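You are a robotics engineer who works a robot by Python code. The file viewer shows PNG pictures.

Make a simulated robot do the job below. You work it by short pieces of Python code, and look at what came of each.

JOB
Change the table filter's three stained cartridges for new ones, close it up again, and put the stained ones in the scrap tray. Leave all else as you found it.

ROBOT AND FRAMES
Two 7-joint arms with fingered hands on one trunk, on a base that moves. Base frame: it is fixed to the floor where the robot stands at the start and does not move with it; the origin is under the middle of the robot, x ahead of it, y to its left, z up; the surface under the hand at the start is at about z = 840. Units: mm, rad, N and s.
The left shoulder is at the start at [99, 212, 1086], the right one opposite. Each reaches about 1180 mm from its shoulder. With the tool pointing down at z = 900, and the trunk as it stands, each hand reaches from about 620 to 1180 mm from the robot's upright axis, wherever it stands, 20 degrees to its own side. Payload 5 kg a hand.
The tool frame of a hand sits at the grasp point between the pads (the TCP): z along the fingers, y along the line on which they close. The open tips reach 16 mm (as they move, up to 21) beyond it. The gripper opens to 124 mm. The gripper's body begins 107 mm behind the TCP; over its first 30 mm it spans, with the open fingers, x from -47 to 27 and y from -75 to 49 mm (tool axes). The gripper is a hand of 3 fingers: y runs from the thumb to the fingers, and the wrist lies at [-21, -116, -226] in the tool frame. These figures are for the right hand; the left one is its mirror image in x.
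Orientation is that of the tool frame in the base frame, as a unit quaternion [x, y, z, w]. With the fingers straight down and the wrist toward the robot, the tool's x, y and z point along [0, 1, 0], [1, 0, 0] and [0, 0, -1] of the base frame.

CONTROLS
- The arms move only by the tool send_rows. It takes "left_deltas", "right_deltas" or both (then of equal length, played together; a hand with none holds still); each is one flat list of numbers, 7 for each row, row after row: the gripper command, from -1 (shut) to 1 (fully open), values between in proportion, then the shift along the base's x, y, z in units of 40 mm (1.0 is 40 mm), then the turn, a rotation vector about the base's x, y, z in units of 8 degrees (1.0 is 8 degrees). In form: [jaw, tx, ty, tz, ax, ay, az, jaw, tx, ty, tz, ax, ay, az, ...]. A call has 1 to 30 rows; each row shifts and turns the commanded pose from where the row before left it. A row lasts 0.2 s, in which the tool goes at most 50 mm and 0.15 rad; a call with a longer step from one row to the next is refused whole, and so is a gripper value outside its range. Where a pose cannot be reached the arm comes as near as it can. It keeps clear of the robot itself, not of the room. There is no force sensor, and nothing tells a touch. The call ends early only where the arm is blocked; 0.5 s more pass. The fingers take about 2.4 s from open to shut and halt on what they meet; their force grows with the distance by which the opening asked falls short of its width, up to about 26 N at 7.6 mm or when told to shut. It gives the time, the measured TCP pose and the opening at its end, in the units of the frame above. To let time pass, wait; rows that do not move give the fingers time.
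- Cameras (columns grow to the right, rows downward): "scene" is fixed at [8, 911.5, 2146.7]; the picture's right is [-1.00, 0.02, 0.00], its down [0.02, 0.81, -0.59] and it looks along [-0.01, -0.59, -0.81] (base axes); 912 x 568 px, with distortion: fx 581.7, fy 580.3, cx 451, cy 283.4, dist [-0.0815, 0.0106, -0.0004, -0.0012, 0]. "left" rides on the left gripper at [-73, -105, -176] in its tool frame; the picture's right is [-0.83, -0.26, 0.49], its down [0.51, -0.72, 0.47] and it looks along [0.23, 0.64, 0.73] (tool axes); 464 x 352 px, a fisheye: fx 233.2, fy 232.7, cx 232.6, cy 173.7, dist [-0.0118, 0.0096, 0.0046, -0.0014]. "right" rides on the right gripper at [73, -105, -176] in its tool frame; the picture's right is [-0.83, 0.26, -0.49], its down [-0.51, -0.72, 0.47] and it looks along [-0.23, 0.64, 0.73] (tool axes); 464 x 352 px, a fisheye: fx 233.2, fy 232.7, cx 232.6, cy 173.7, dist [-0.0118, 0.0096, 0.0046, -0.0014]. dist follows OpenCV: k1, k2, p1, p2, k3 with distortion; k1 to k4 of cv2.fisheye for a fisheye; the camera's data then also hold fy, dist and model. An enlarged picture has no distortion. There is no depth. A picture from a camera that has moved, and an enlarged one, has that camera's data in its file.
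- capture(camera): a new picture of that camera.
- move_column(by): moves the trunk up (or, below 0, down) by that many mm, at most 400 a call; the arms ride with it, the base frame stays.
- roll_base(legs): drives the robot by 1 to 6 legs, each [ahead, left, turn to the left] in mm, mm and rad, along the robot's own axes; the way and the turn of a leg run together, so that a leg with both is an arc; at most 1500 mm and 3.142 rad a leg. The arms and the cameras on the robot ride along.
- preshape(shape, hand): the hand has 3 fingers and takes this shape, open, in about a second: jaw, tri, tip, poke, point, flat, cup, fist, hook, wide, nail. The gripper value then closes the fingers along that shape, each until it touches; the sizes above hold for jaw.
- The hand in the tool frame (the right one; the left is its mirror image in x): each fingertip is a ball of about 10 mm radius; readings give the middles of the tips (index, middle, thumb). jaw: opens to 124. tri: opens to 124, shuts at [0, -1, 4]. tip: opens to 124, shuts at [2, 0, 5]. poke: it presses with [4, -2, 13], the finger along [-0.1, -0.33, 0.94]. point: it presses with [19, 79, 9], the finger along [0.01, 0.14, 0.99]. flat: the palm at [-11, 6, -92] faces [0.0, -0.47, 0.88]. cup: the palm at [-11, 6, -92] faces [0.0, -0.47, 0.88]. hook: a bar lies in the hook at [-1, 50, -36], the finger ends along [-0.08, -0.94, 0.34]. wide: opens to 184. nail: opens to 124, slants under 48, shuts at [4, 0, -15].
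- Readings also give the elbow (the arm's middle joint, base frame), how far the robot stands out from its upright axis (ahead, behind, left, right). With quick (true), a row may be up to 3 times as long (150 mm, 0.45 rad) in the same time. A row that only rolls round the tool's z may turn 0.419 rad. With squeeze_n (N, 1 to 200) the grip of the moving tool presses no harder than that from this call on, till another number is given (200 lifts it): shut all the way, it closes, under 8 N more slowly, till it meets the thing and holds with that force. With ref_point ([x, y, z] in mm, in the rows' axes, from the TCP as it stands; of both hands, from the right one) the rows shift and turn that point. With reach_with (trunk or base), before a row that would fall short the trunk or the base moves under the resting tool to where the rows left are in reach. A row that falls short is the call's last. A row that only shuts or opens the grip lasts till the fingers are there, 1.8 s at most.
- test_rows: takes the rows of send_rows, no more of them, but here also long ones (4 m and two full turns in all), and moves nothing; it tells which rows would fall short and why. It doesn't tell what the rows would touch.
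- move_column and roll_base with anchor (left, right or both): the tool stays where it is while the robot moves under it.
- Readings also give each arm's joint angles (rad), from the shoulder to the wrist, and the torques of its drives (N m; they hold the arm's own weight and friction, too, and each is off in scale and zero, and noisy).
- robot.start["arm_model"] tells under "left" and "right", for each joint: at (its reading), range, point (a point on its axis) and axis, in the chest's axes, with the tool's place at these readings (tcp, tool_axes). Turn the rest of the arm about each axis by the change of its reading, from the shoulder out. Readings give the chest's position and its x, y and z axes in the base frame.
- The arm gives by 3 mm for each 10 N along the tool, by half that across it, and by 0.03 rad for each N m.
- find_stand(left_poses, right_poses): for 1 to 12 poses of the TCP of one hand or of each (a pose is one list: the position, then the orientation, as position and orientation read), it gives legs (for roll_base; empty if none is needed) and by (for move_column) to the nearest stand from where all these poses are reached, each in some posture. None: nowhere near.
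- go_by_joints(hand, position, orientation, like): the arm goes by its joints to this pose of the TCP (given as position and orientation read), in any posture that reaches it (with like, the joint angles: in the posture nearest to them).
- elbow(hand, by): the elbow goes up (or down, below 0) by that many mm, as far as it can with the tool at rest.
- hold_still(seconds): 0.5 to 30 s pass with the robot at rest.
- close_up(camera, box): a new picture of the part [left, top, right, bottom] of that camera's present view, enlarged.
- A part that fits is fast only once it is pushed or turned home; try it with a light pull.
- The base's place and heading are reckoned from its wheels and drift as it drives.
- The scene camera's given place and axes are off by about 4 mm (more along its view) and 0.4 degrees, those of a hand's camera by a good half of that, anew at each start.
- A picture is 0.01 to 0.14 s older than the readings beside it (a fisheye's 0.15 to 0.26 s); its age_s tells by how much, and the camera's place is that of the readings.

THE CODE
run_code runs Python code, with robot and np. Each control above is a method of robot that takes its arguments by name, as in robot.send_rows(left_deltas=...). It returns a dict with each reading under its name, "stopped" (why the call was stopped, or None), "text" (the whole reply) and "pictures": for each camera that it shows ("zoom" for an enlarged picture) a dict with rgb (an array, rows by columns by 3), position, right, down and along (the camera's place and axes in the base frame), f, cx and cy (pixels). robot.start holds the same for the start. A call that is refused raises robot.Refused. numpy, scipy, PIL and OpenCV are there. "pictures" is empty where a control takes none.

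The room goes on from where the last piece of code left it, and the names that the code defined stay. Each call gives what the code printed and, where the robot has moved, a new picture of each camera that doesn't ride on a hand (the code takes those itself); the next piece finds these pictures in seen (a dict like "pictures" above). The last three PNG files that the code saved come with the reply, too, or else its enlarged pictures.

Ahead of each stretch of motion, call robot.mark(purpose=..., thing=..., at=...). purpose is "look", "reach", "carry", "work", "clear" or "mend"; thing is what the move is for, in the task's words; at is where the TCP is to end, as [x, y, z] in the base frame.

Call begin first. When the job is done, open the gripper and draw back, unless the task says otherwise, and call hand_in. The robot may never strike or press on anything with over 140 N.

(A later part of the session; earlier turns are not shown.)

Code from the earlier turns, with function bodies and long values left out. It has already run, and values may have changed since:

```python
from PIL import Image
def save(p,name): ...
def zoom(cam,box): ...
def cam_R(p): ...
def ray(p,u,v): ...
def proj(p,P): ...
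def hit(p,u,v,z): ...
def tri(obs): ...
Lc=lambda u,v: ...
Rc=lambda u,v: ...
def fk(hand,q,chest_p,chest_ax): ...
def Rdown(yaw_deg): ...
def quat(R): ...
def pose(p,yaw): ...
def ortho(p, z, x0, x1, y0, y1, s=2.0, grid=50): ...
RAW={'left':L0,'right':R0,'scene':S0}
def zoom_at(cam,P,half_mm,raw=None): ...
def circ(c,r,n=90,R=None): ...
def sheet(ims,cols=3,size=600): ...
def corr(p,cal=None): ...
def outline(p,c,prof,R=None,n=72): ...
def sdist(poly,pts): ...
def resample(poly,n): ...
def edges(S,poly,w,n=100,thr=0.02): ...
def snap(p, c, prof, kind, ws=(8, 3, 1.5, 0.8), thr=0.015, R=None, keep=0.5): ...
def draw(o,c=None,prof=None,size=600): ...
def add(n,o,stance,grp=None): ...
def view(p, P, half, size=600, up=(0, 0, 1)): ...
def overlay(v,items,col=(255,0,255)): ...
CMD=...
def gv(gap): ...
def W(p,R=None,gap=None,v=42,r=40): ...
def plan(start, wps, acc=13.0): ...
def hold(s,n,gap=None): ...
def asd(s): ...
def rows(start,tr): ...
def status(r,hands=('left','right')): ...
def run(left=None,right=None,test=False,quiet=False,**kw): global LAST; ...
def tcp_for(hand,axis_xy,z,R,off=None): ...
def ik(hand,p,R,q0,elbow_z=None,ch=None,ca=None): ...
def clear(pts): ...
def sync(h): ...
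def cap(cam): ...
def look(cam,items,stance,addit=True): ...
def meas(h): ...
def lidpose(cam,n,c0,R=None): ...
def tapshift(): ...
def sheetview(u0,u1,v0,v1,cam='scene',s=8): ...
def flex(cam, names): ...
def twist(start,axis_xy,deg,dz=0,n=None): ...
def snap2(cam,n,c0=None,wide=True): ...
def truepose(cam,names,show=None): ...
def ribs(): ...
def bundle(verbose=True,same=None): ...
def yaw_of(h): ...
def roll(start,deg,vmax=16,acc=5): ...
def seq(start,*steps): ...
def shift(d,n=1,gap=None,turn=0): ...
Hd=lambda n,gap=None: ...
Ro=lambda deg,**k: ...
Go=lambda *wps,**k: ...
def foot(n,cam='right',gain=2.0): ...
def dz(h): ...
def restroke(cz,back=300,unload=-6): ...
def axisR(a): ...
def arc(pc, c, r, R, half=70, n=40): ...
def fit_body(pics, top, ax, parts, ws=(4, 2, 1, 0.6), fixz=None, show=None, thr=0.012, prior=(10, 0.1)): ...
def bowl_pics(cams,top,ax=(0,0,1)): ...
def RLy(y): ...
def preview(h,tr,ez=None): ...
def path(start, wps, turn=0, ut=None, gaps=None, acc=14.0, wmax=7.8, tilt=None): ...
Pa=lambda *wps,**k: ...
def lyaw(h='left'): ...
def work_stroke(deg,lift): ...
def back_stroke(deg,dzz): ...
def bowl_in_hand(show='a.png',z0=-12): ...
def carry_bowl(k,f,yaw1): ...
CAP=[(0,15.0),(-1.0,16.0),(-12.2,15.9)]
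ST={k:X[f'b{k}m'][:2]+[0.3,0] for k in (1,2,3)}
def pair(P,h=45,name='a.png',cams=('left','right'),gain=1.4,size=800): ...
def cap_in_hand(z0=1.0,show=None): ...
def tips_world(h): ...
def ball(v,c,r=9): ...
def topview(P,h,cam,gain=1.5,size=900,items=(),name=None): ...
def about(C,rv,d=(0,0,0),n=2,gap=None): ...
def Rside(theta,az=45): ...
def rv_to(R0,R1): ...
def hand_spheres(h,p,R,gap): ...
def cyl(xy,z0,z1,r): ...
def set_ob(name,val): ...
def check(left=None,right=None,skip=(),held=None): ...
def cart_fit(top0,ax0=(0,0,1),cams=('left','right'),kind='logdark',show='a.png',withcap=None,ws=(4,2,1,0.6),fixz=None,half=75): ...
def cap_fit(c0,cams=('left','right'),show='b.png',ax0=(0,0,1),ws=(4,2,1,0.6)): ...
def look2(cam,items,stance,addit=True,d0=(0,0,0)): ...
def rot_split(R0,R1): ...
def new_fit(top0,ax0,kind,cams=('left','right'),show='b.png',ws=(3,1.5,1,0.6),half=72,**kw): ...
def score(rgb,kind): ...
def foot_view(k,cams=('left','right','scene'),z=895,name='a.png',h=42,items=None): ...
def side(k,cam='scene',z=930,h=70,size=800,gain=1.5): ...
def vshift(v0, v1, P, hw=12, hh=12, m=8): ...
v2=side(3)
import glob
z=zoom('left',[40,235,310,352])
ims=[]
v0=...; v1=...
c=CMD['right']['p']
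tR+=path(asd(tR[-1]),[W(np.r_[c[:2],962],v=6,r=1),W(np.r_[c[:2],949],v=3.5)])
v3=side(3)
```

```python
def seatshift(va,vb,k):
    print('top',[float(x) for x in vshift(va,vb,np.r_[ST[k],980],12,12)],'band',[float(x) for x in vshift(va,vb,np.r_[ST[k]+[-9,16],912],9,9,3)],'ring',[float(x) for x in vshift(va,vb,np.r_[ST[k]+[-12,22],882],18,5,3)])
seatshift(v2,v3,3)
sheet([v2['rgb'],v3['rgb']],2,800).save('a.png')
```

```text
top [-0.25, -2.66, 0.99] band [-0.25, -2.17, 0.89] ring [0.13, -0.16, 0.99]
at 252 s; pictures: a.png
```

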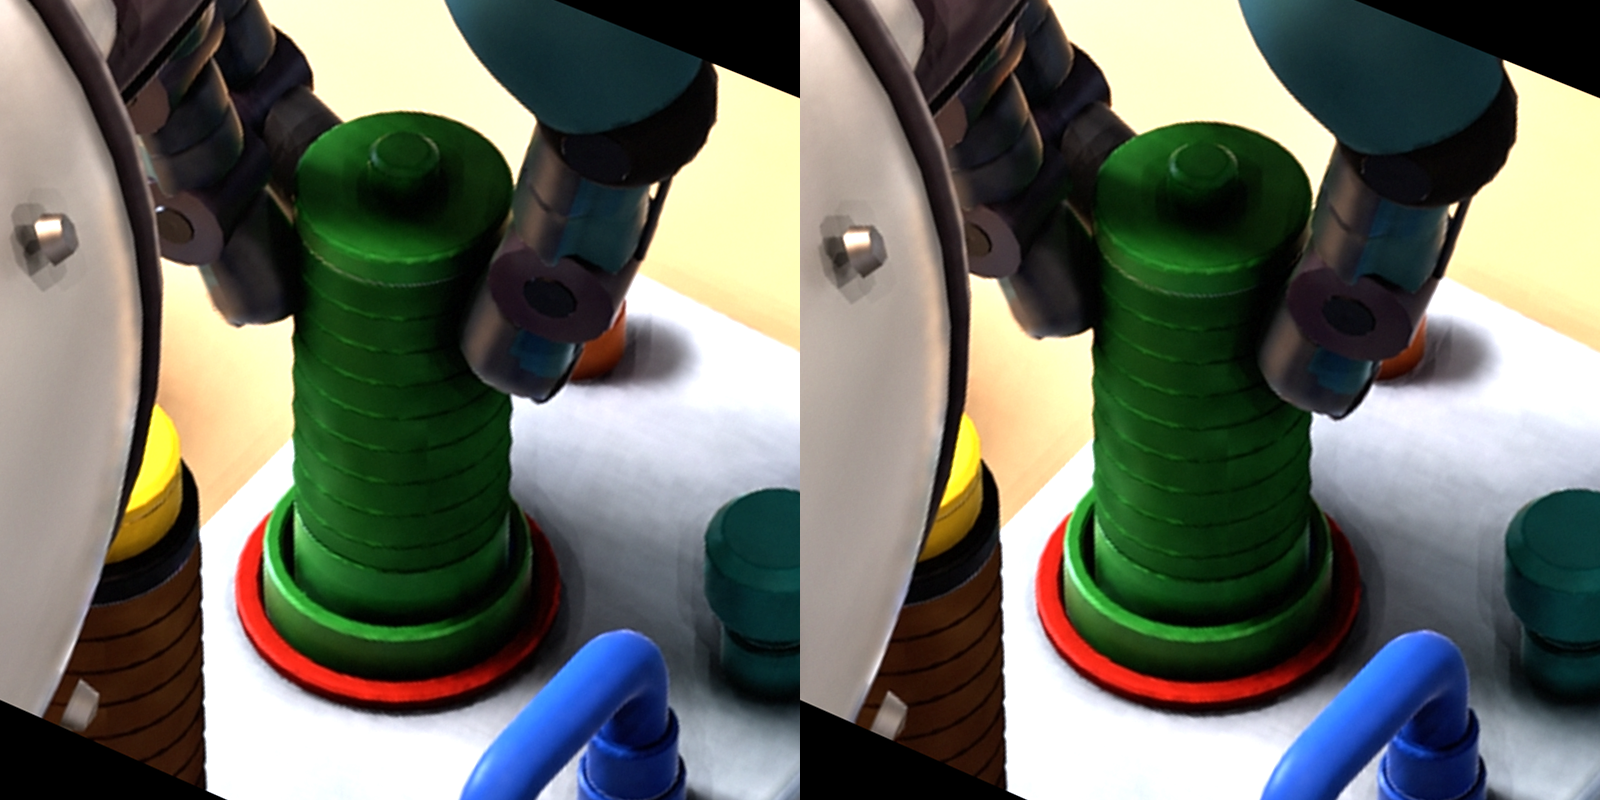

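```python
robot.mark(purpose='work',thing='new mineral cartridge, light pull',at=[608.3,-139.5,964])
r=run(right=seq(CMD['right'],shift([0,0,9],2),shift([0,0,4],2),Hd(2)))
v4=side(3); seatshift(v3,v4,3); print(CMD['right']['p'])
```

```text
right at [ 609.5 -139.9  965.3] meas-cmd [ 1.61 -0.45  3.3 ] rot mrad [-2.83 -2.83  2.83] gap 25.5 
   tips [[8.1, 18.6, 4.5], [-16.1, 20.6, 3.8], [0.9, -28.2, 3.2]] q [1.141, 0.873, -1.131, 2.194, -2.59, 1.463, -1.963] elbow [300.8, -558.6, 1141.3]
t 253.3 chest [15.6, -0.2, 1345.9] base [-0.5, 0.4, 0.002] stopped None
top [0.78, 2.69, 0.98] band [0.54, 1.98, 0.95] ring [0.01, 0.01, 1.0]
[ 607.89 -139.45  962.  ]
at 253 s; pictures: scene, 679_zoom.png
```

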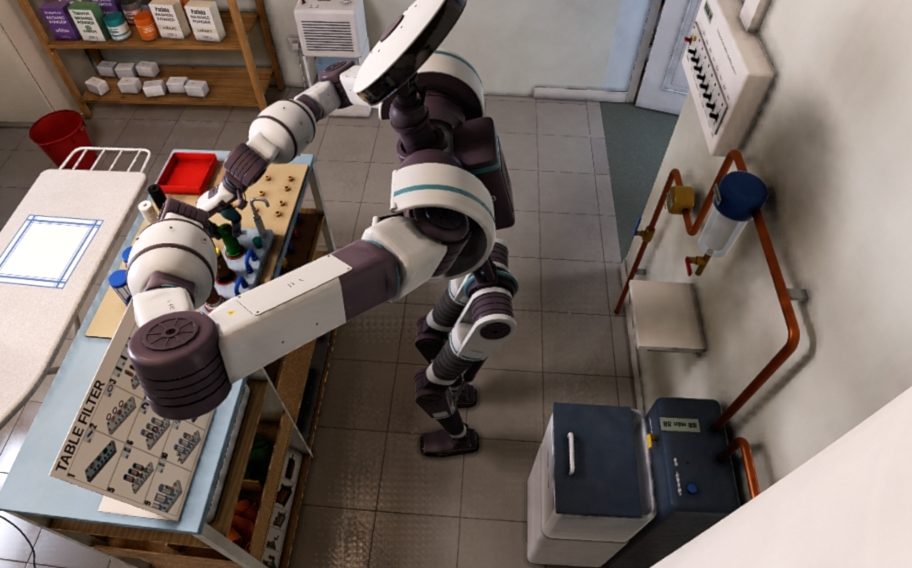

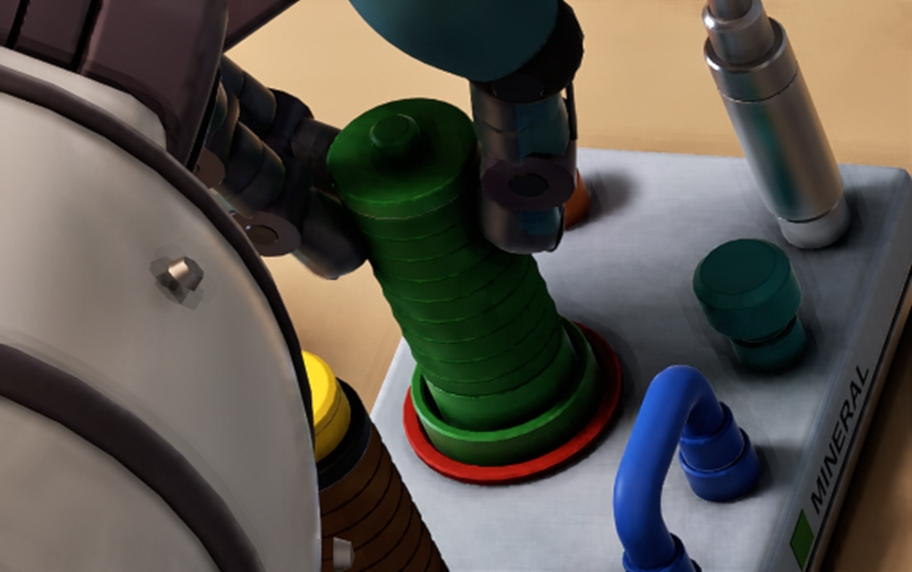

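```python
BL=np.array([1.0,0.9,1.6])
set_ob('st3',cyl(ST[3],879,987,19))
c=CMD['right']['p']
tR0=seq(CMD['right'],shift([0,0,-4.5],2),Hd(3,58))
s=asd(tR0[-1])
tR1=path(s,[W(s['p']+[0,0,50],v=25,r=25),W([622,-215,1075],gap=64,r=60),W([630,-350,1085])])
RLc=CMD['left']['R']; hv=np.r_[607.9,-142.5,1005.4]-RLc@[1.5,1.3,-2.4]-BL
tL1=hold(CMD['left'],5)+path(CMD['left'],[W(hv+[2,25,55],r=50),W(hv+[0,0,12],v=25,r=8),W(hv,v=8)])
check(left=hold(CMD['left'],5)+tL1,right=tR0+tR1,held={'left':(0,10,16)}); preview('right',tR1); preview('left',tL1); print(hv,len(tR1),len(tL1))
```

```text
21 rows; close: {('right', 'st3'): (-6, 0), ('left', 'st3'): (2, 20), ('left load', 'st3'): (3, 20), ('right', 'tap'): (33, 9), 'hands': (103, 7)}
forearm to sheet, least 397.0 end q [ 1.22  1.28 -0.93  2.14 -2.17  1.25 -2.29] elbow [ 184. -662. 1260.]
forearm to sheet, least 279.0 end q [ 1.99  0.33 -2.    2.01  0.77 -1.02  1.48] elbow [ 495.  337. 1394.]
[ 605.2  -144.01 1001.26] 11 16
at 253 s; pictures: none, as the robot has not moved
```

```python
robot.mark(purpose='clear',thing='new mineral cartridge',at=[630,-350,1085])
r=run(right=tR0+tR1[:5],quiet=True)
robot.mark(purpose='carry',thing='yellow cap for the mineral cartridge',at=(hv-[0,0,14]).tolist())
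r=run(left=tL1[5:]+hold(tL1[-1],1),right=tR1[5:])
pair(np.r_[ST[3],985],42,'a.png')
foot_view(3,cams=('left','right'),name='b.png')
```

```text
left at [ 606.  -143.4 1002.8] meas-cmd [0.8  0.61 1.54] rot mrad [-1.72 -5.   -9.05] gap 20.2 
   tips [[-8.6, 19.8, 4.0], [16.3, 17.4, 5.2], [0.1, -21.7, 4.2]] q [1.991, 0.333, -2.002, 2.004, 0.763, -1.012, 1.473] elbow [495.1, 335.8, 1400.3]
right at [ 629.8 -349.7 1087. ] meas-cmd [-0.2  0.3  2. ] rot mrad [-1.41 -1.41  2.83] gap 63.5 
   tips [[9.3, 40.6, 4.3], [-15.7, 42.0, 5.3], [-0.7, -43.2, 3.4]] q [1.204, 1.276, -0.916, 2.14, -2.166, 1.25, -2.299] elbow [179.4, -661.7, 1261.9]
t 260.8 chest [15.8, -0.2, 1345.4] base [-0.5, 0.4, 0.002] stopped None
at 261 s; pictures: scene, a.png, b.png
```

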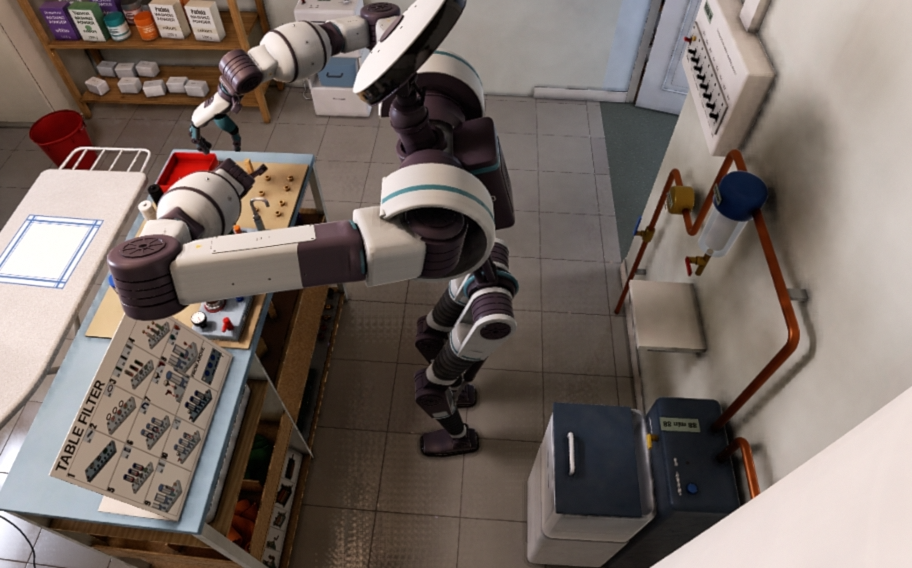

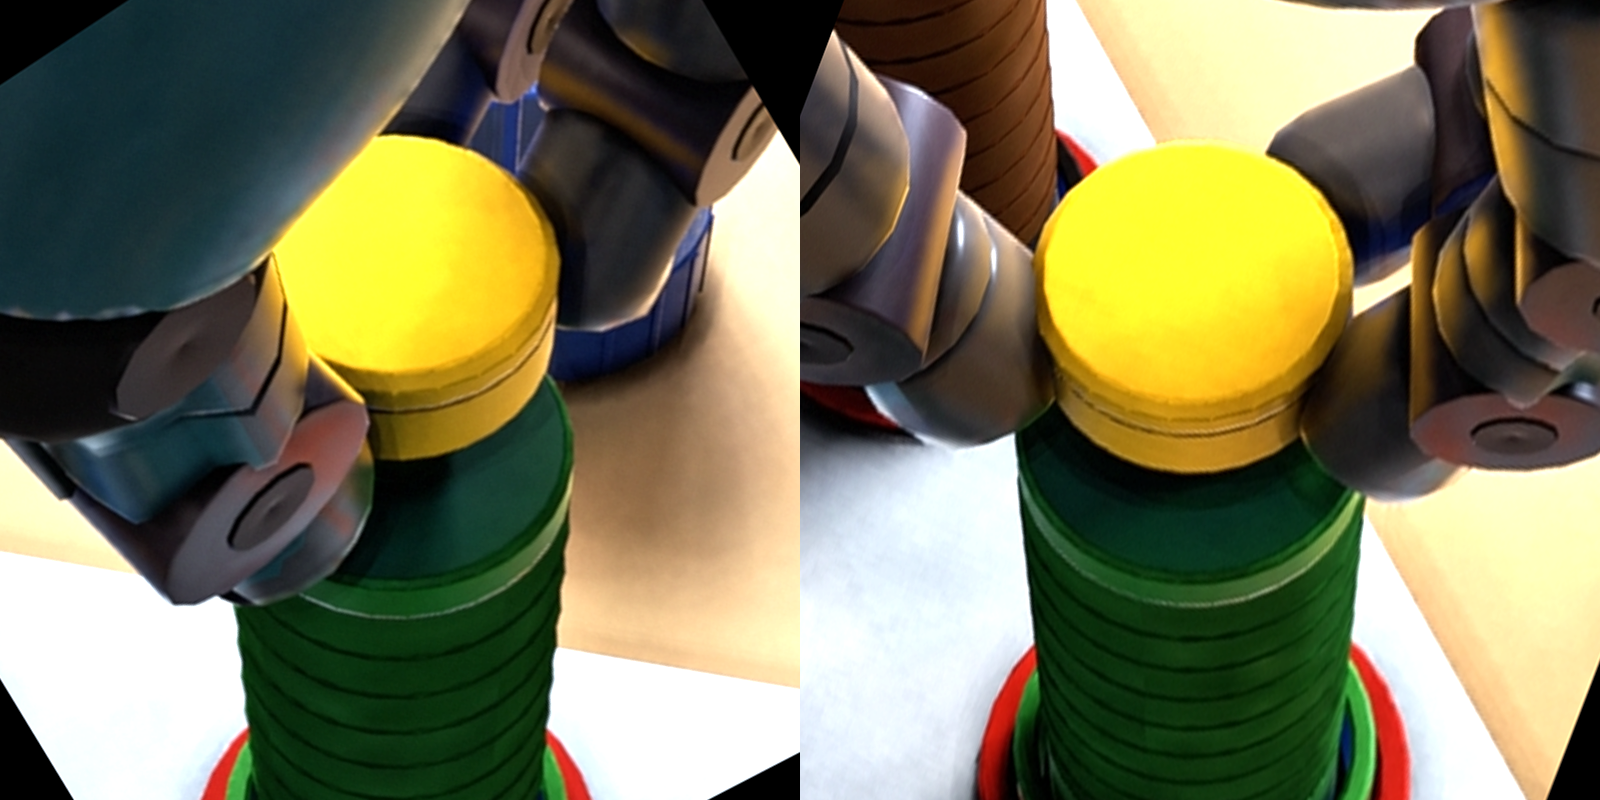

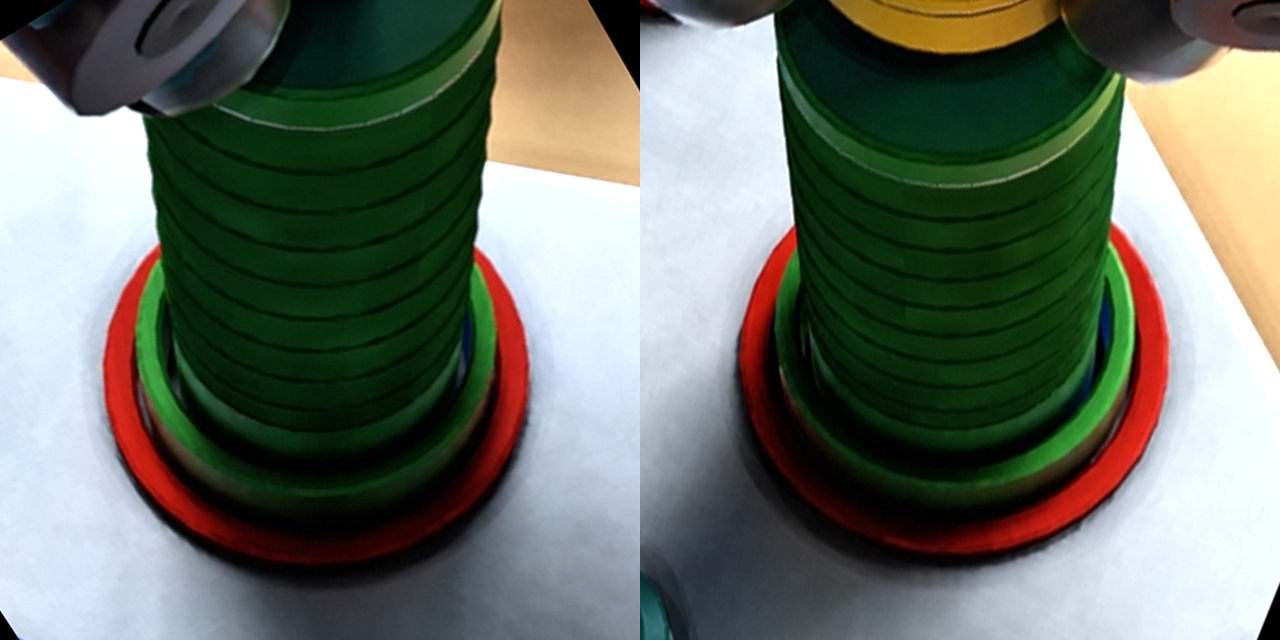

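```python
robot.mark(purpose='work',thing='yellow cap, pressed onto the mineral cartridge',at=[605.2,-144,988])
c=CMD['left']['p']
tL=path(CMD['left'],[W(np.r_[c[:2],983],v=4)])
r=run(left=tL+hold(tL[-1],2))
pair(np.r_[ST[3],985],36,'a.png')
def capview(k,cam,h=36,size=640,z=985,gain=1.4,items=True):
    c=np.r_[ST[k],z]; zz=zoom_at(cam,c,h*1.2,corr(RAW[cam])); v=view(zz,c,h,size); v['rgb']=np.clip(v['rgb']*gain,0,255).astype(np.uint8); return v
sheet([capview(k,'right')['rgb'] for k in (2,3)],2,800).save('b.png')
```

```text
left at [ 607.2 -145.6  989.9] meas-cmd [ 2.   -1.59  6.9 ] rot mrad [ -1.2  -13.99  -8.11] gap 21.2 
   tips [[-9.5, 19.4, 4.2], [16.2, 15.8, 3.0], [0.2, -21.6, 3.0]] q [1.965, 0.332, -2.005, 1.995, 0.726, -1.016, 1.482] elbow [498.1, 333.6, 1383.7]
t 262.4 chest [14.2, -1.0, 1346.8] base [-0.5, 0.4, 0.002] stopped None
at 262 s; pictures: scene, a.png, b.png
```

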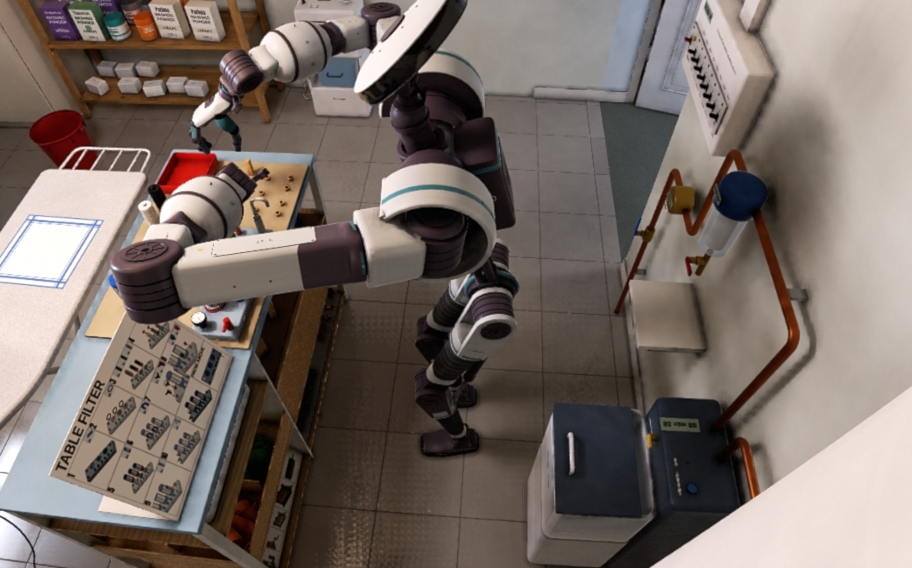

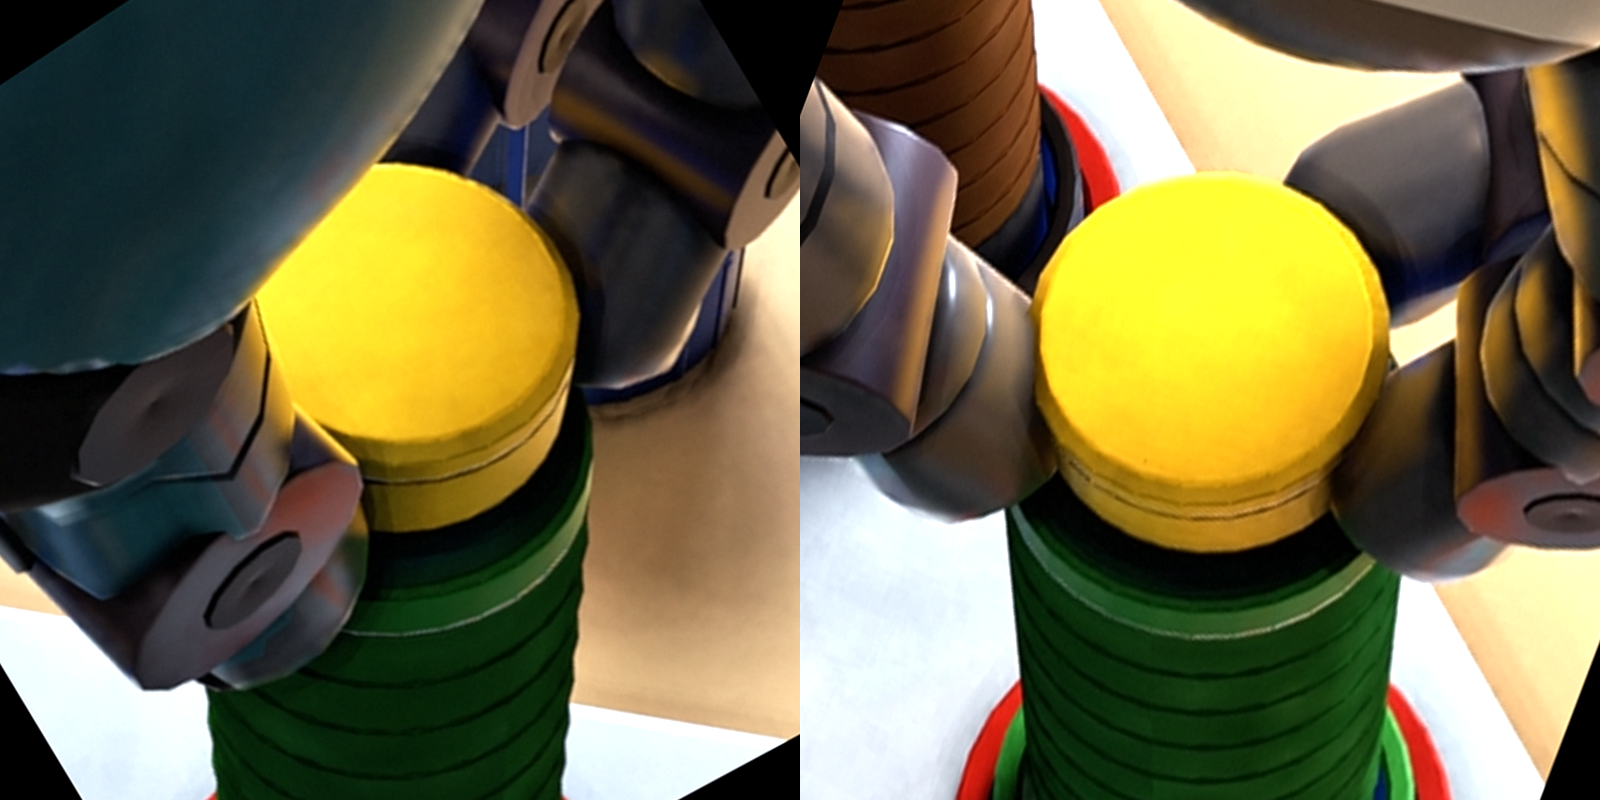

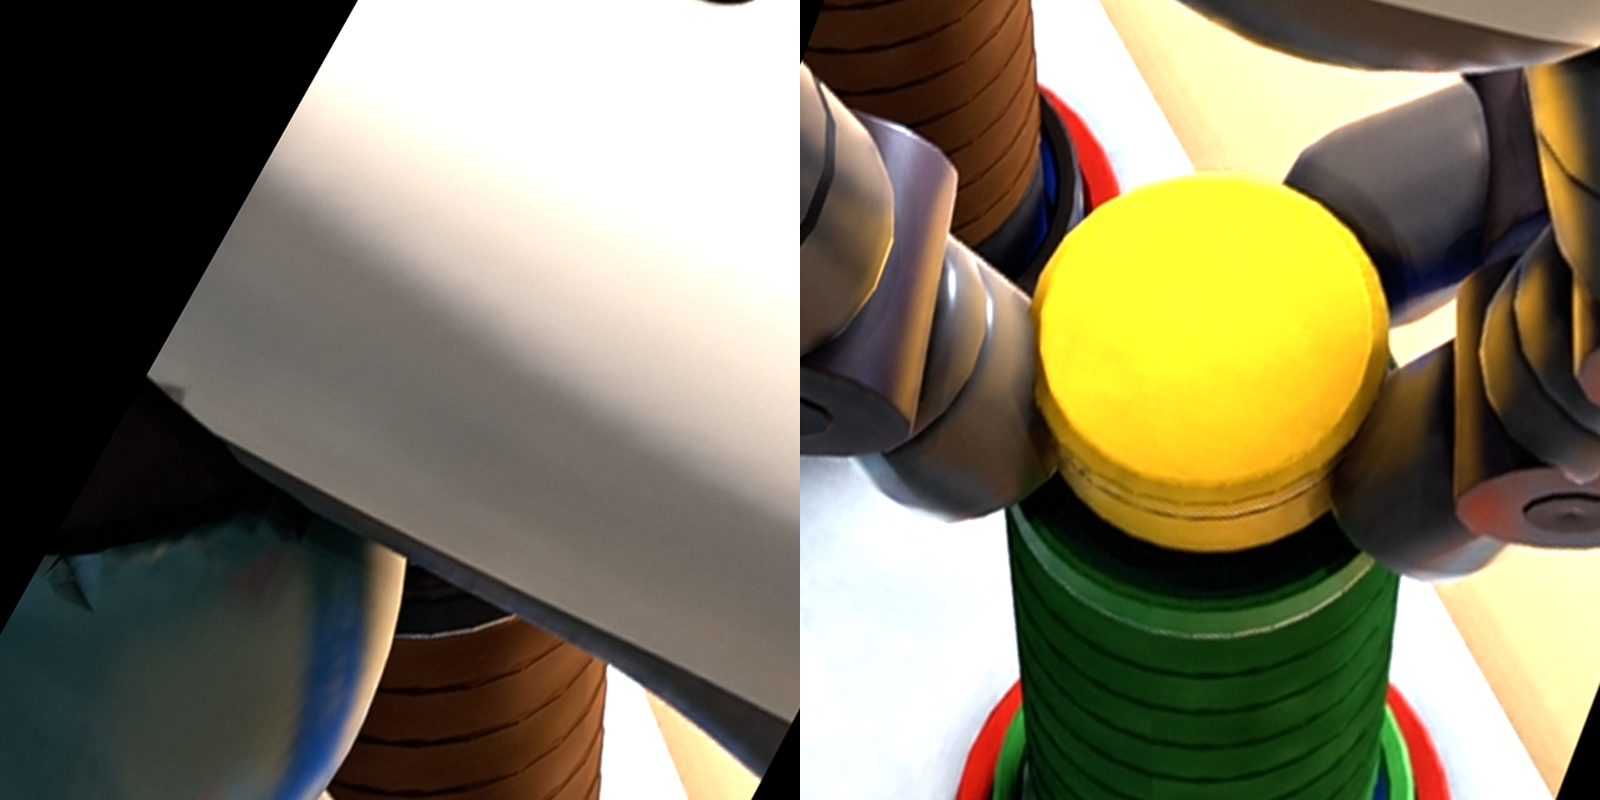

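```python
RL30=Rdown(-30); c=CMD['left']['p']
ctr=np.array([607.9,-142.5]); pp=np.r_[ctr,0]-RL30@[0.5,1,0]-BL
tL=seq(CMD['left'],shift([0,0,4.5],1),Hd(2,42))
s=asd(tL[-1])
tL+=path(s,[W(np.r_[pp[:2],1013],v=12)],tilt=rv_to(s['R'],RL30),ut=(0.2,1))
tL+=hold(tL[-1],1,0)
robot.mark(purpose='work',thing='yellow cap, pressed home from above',at=np.r_[pp[:2],1005].tolist())
r=run(left=tL)
pair(np.r_[ST[3],990],36,'a.png')
```

```text
left at [ 607.8 -142.6 1014.9] meas-cmd [2.02 0.73 1.9 ] rot mrad [ 1.   -1.73 -8.91] gap 0.0 
   tips [[-8.9, 5.5, 5.2], [15.0, 6.2, 4.2], [0.5, -10.3, 4.3]] q [2.012, 0.347, -1.988, 1.979, 0.887, -0.958, 1.41] elbow [491.3, 344.1, 1410.7]
t 267.1 chest [14.9, 0.4, 1347.5] base [-0.5, 0.4, 0.002] stopped None
at 267 s; pictures: scene, a.png
```

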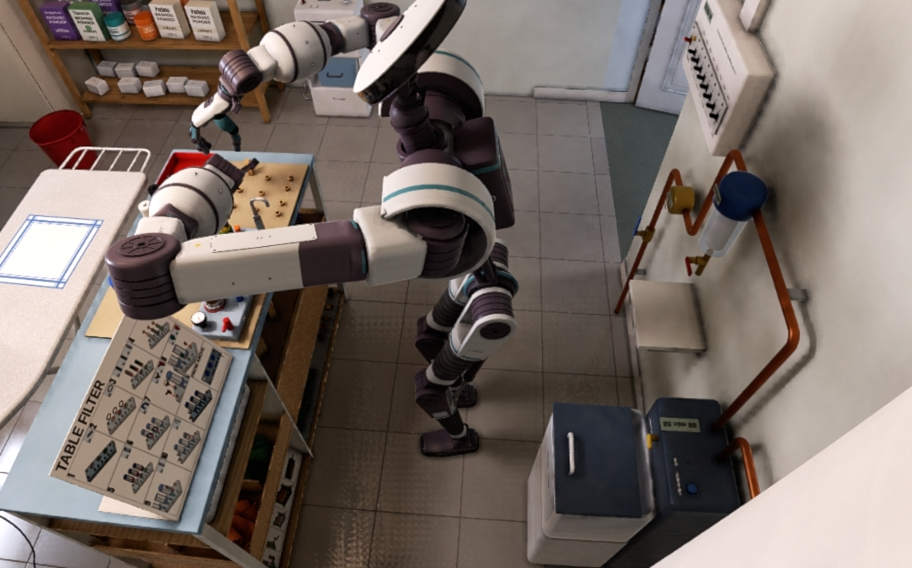

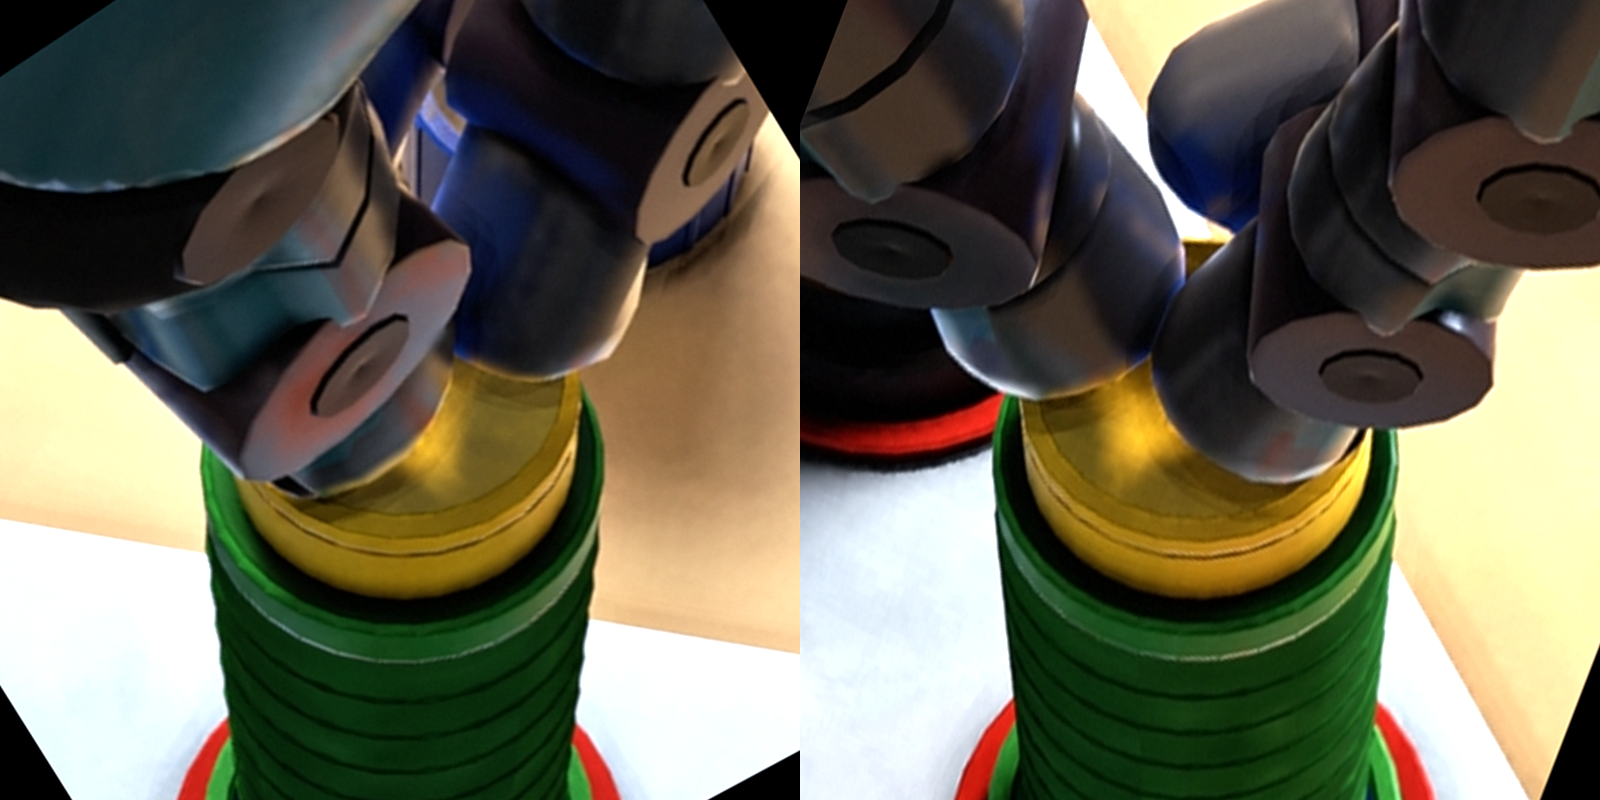

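```python
va=side(3,'right',z=960,h=50)
c=CMD['left']['p']
tL=path(CMD['left'],[W(np.r_[c[:2]+[-0.6,0],1003],v=5,r=1),W(np.r_[c[:2]+[-0.6,0],995.5],v=3.5)])
r=run(left=tL+hold(tL[-1],2))
vb=side(3,'right',z=960,h=50)
dirc=(RAW['right']['position'][:2]-ST[3]); dirc/=np.linalg.norm(dirc)
for nm,P in dict(cap=np.r_[ST[3]+16*dirc,983],band=np.r_[ST[3]+19*dirc,973],ring=np.r_[ST[3]+26*dirc,884]).items():
    try: print(nm,vshift(va,vb,P,7,2.5,2))
    except Exception as e: print(nm,e)
sheet([va['rgb'],vb['rgb']],2,800).save('a.png')
```

```text
left at [ 607.1 -143.6 1007.1] meas-cmd [ 1.92 -0.27 11.6 ] rot mrad [-10.4   -6.    -8.91] gap 0.0 
   tips [[-9.0, 3.7, 3.7], [14.6, 1.8, 3.3], [0.8, -6.4, 1.3]] q [1.991, 0.351, -1.986, 1.976, 0.857, -0.956, 1.419] elbow [491.5, 344.1, 1399.5]
t 268.6 chest [14.6, 0.7, 1346.4] base [-0.5, 0.4, 0.002] stopped None
cap (np.float64(1.61), np.float64(-2.65), 0.99)
band (np.float64(1.71), np.float64(-2.39), 0.98)
ring (np.float64(1.91), np.float64(0.0), 0.95)
at 269 s; pictures: scene, a.png
```

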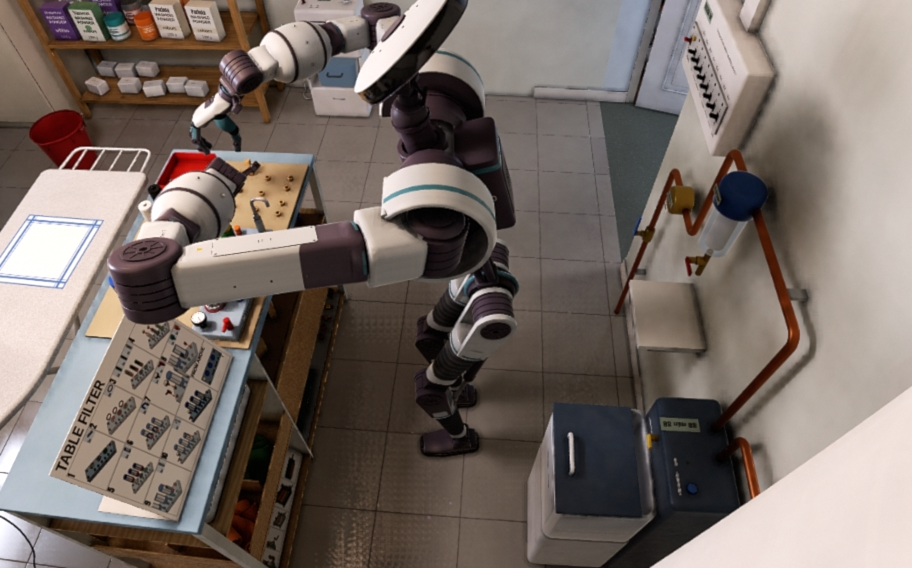

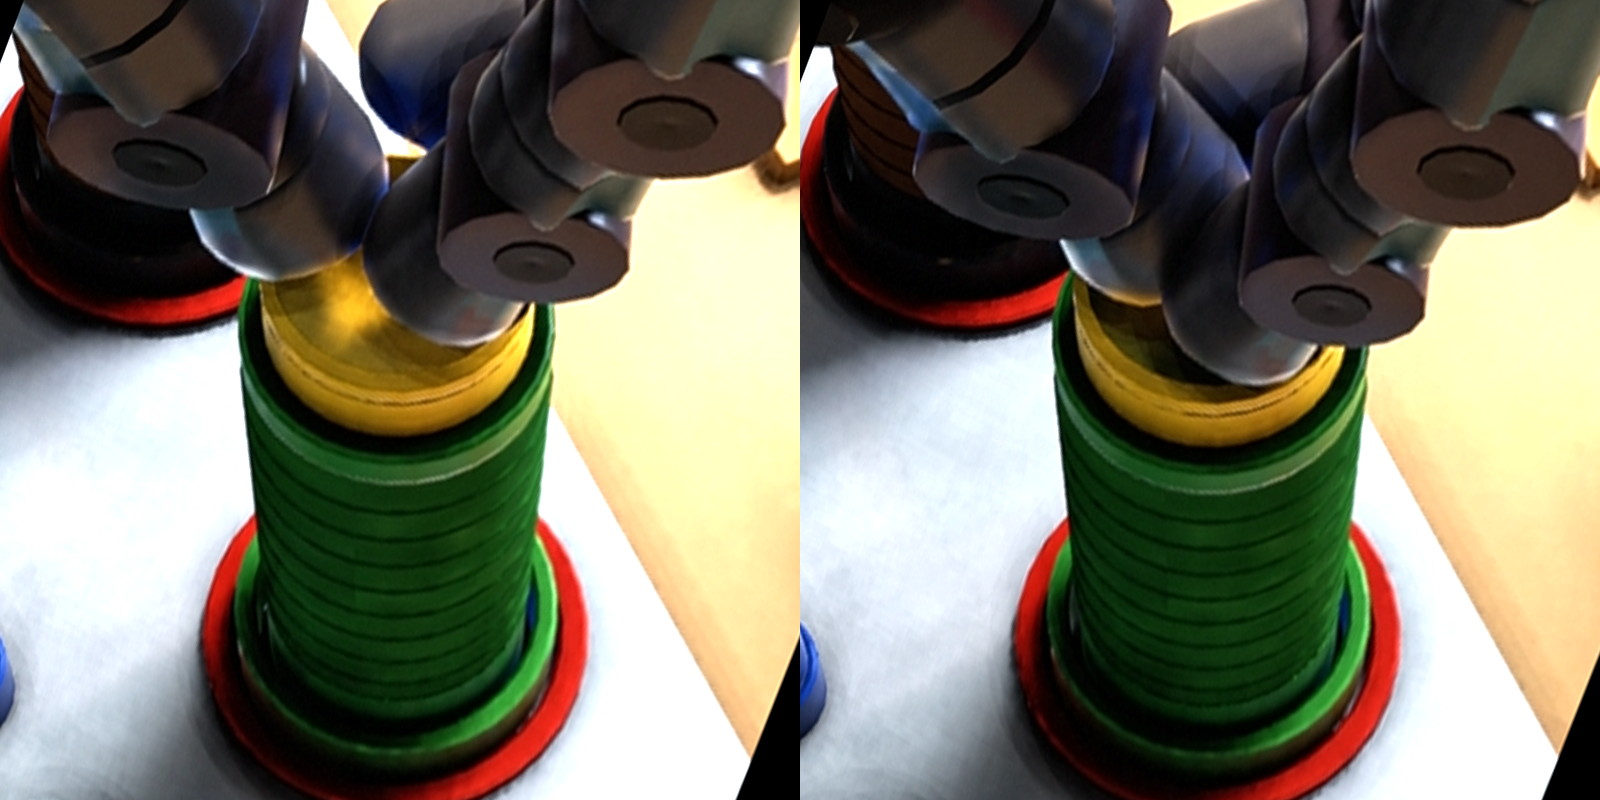

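```python
set_ob('st3',cyl(ST[3],879,991,19))
BL=np.array([1.2,0.7,1.7])
gc=np.r_[ST[2]+[0.5,0],991.7]-RL30@[3,0.7,0]-BL
c=CMD['left']['p']
tL=path(CMD['left'],[W(np.r_[c[:2],1018],v=14,r=6,gap=5),W(np.r_[gc[:2]+[0,-3],1024],v=25,r=20,gap=48),W(gc+[0,0,14],v=12,r=5,gap=48),W(gc,v=6)])
check(left=tL)
robot.mark(purpose='reach',thing='yellow cap of the carbon cartridge',at=gc.tolist())
r=run(left=tL+hold(tL[-1],1))
pair(np.r_[ST[2],985],42,'a.png')
ct,cax=cap_fit(np.r_[ST[2],990.5])
```

```text
11 rows; close: {('left', 'st3'): (0, 0), ('left', 'st2'): (5, 10), 'hands': (102, 1)}
left at [615.5 -53.5 991.8] meas-cmd [2.08 2.44 1.8 ] rot mrad [ 1.   -1.73 -8.91] gap 45.3 
   tips [[-9.2, 33.4, 4.9], [16.1, 33.8, 5.5], [-0.8, -35.0, 4.7]] q [2.005, 0.522, -2.047, 2.049, 0.82, -0.887, 1.349] elbow [462.8, 422.6, 1399.1]
t 271.1 chest [16.8, -0.4, 1345.2] base [-0.5, 0.4, 0.002] stopped None
cap top [618.78 -51.26 990.76] tilt mrad [24.47 17.89] | left tool [3.59 1.68 1.04]
at 271 s; pictures: scene, a.png, b.png
```

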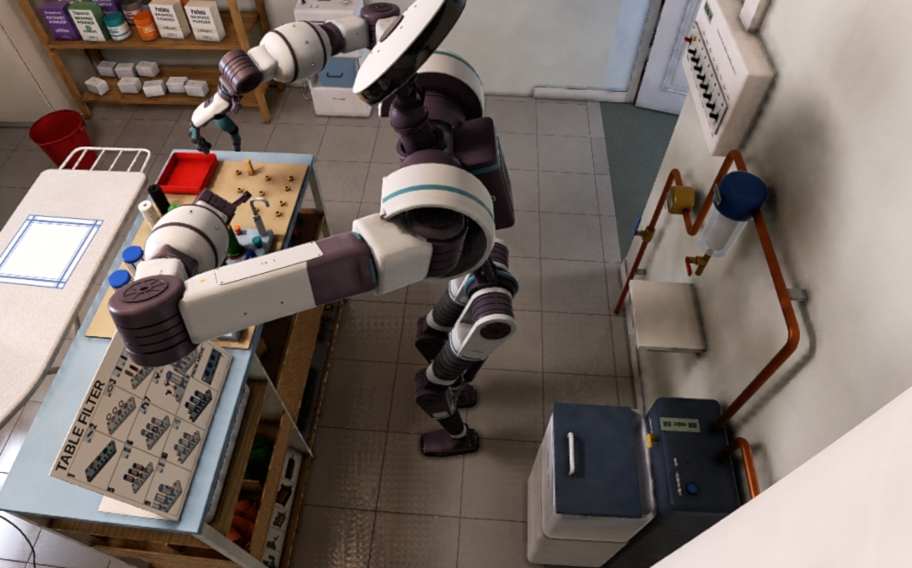

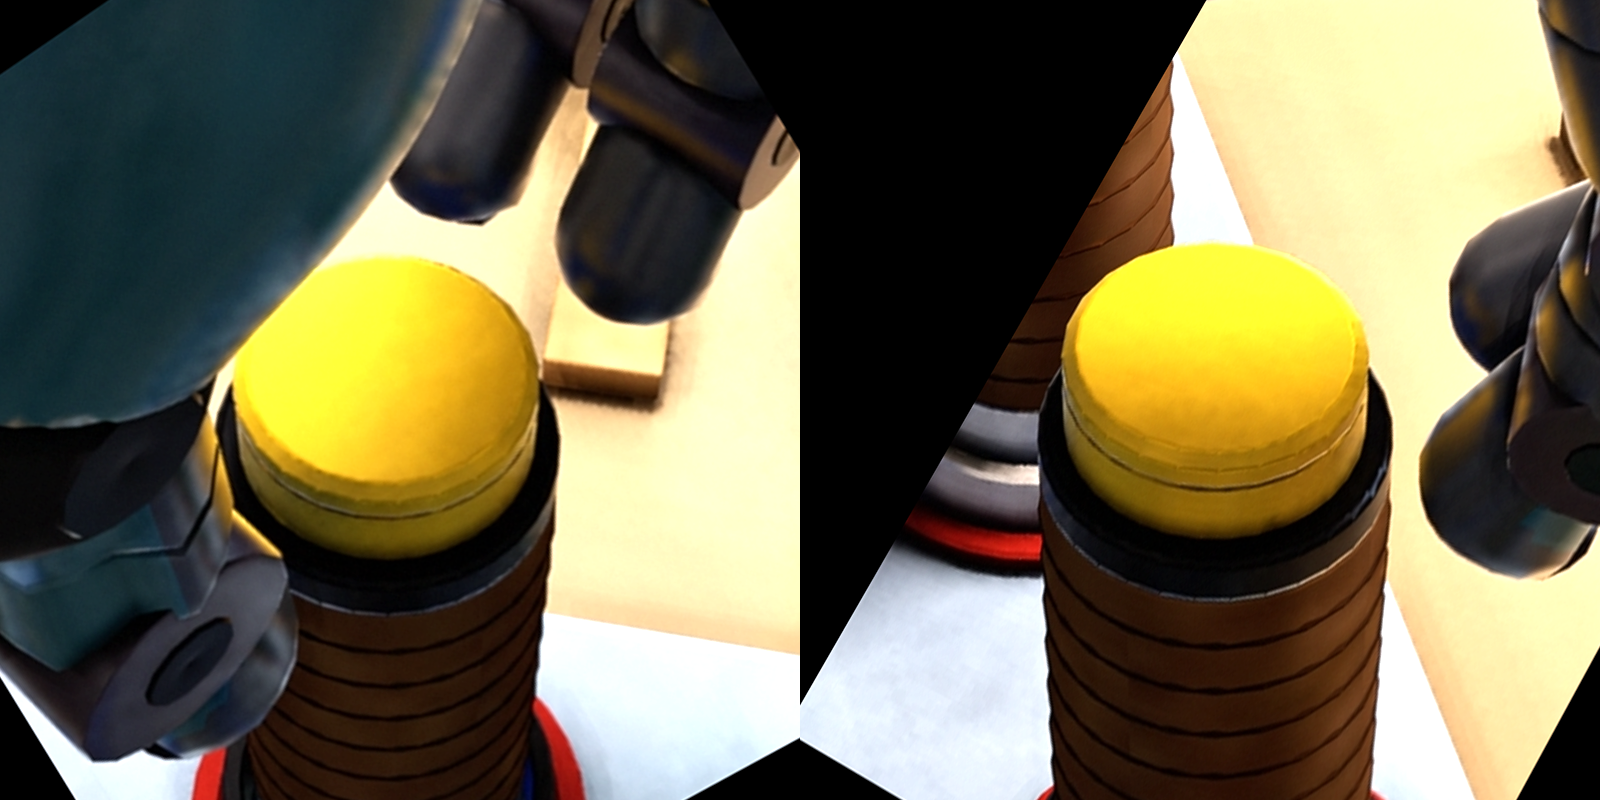

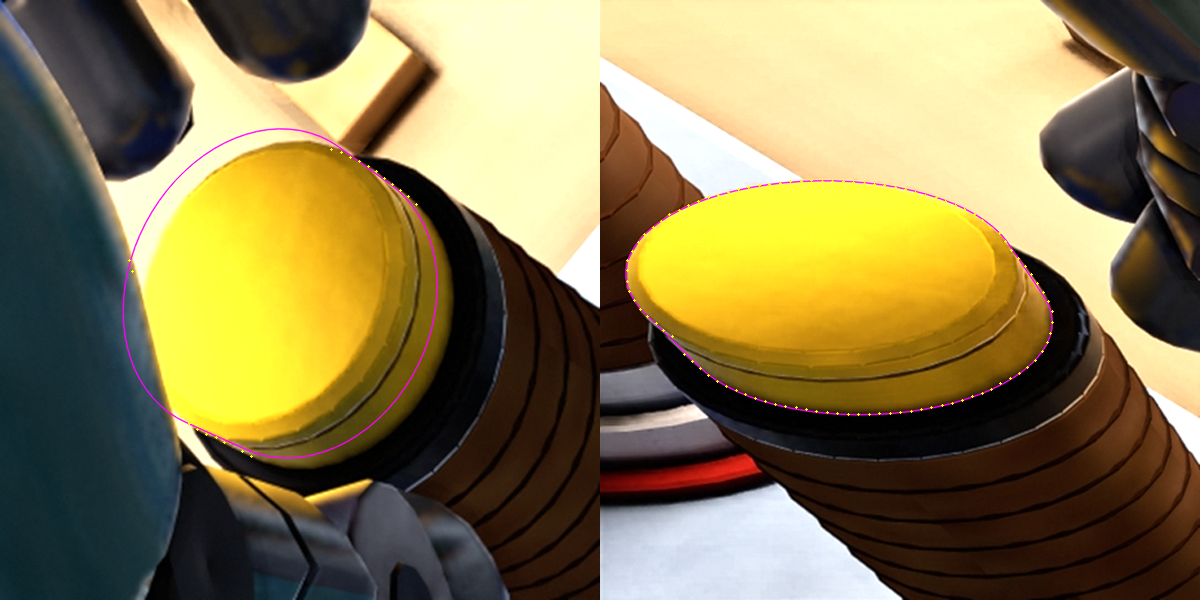

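```python
def cap_tool(z0=1.0,show='b.png',c0=None):
    p,R=meas('left'); cap('left'); c0=p+R@[3,0.5,z0] if c0 is None else c0
    zz=zoom_at('left',c0-[0,0,6],28,corr(RAW['left'])); o=snap(zz,c0,CAP,'ylin',ws=(4,2,1,0.6))
    if show: Image.fromarray(draw(o)).save(show)
    cp=R.T@(corr(zz)['position']-p); t=R.T@(o['c']-p)
    print('cap top: base',o['c'],'tool',t,len(o['E']),'| on ray at z=0,2,4:',[(cp+(t-cp)*(z-cp[2])/(t[2]-cp[2]))[:2].round(1).tolist() for z in (0,2,4)]); return o
o=cap_tool()
# station 3 cap, just seated, seen by the same camera
ds=[draw(o)]
for k in (3,):
    zz=zoom_at('left',np.r_[ST[k],985],28,corr(RAW['left'])); o3=snap(zz,np.r_[ST[k],990.5],CAP,'ylin',ws=(4,2,1,0.6)); print(k,o3['c']); ds.append(draw(o3))
sheet(ds,2).save('b.png')
```

```text
cap top: base [618.54 -51.32 987.27] tool [3.41 1.5  4.54] 87 | on ray at z=0,2,4: [[1.5, -1.2], [2.3, 0.0], [3.2, 1.2]]
3 [ 609.05 -141.66  988.03]
at 271 s; pictures: b.png
```

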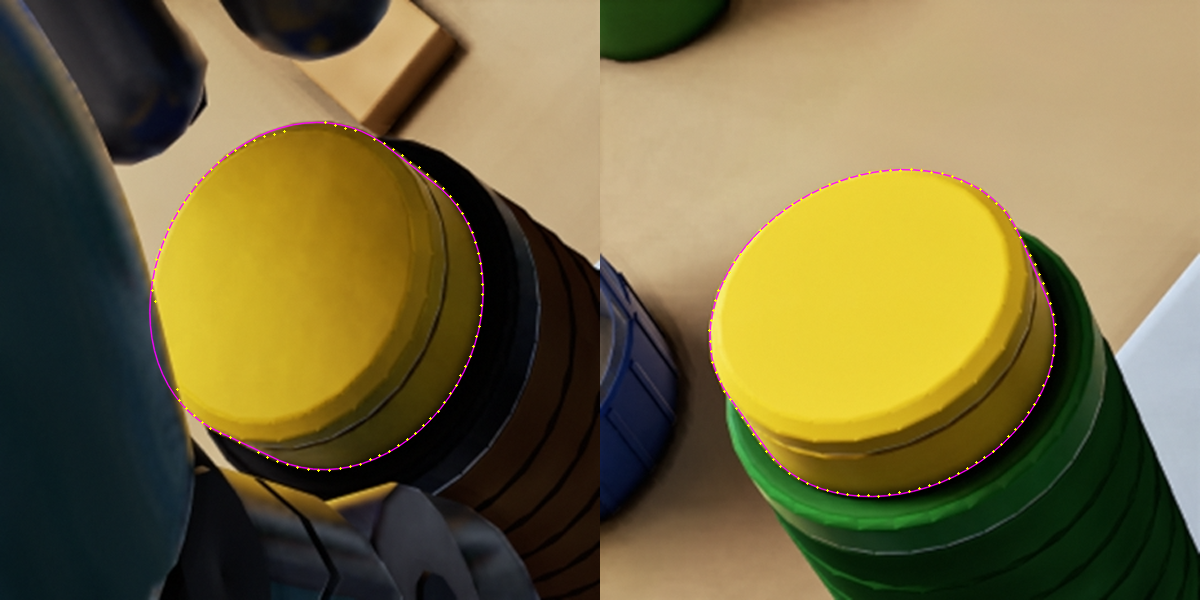

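```python
va=side(2,'right',z=975,h=36)
r=run(left=seq(CMD['left'],shift([0,0,-1.2],1),Hd(1,0)),squeeze_n=6)
vb=side(2,'right',z=975,h=36); o=cap_tool(show=None)
robot.mark(purpose='work',thing='yellow cap of the carbon cartridge, lifted off',at=(CMD['left']['p']+[0,0,16]).tolist())
r=run(left=seq(CMD['left'],shift([0,0,4],3),Hd(1)))
vc=side(2,'right',z=975,h=36); o=cap_tool(show=None)
sheet([va['rgb'],vb['rgb'],vc['rgb']],3,640).save('a.png')
pair(np.r_[ST[2],985],42,'b.png',cams=('left',))
```

```text
left at [615.5 -53.7 991.6] meas-cmd [2.08 2.24 2.8 ] rot mrad [ 1.   -1.73 -8.91] gap 23.6 
   tips [[-9.2, 21.2, 4.6], [16.0, 19.4, 3.9], [-0.1, -26.7, 3.7]] q [2.004, 0.522, -2.047, 2.049, 0.819, -0.887, 1.351] elbow [462.8, 422.6, 1399.1]
t 272.6 chest [16.5, -0.4, 1345.3] base [-0.5, 0.4, 0.002] stopped None
cap top: base [631.13 -50.62 968.89] tool [10.55 11.88 22.74] 52 | on ray at z=0,2,4: [[0.8, -1.5], [1.7, -0.3], [2.5, 0.9]]
left at [614.9 -54.2 993.9] meas-cmd [1.48 1.74 1.1 ] rot mrad [ 1.   -1.73 -8.91] gap 22.0 
   tips [[-8.2, 19.6, 5.6], [16.7, 19.8, 4.5], [2.0, -25.6, 4.7]] q [2.009, 0.524, -2.044, 2.053, 0.826, -0.888, 1.347] elbow [462.1, 422.4, 1399.1]
t 273.6 chest [16.6, -0.4, 1345.3] base [-0.5, 0.4, 0.002] stopped None
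cap top: base [633.38 -50.77 969.7 ] tool [12.3  14.15 24.23] 52 | on ray at z=0,2,4: [[1.9, -0.1], [2.8, 1.1], [3.7, 2.3]]
at 274 s; pictures: scene, a.png, b.png
```

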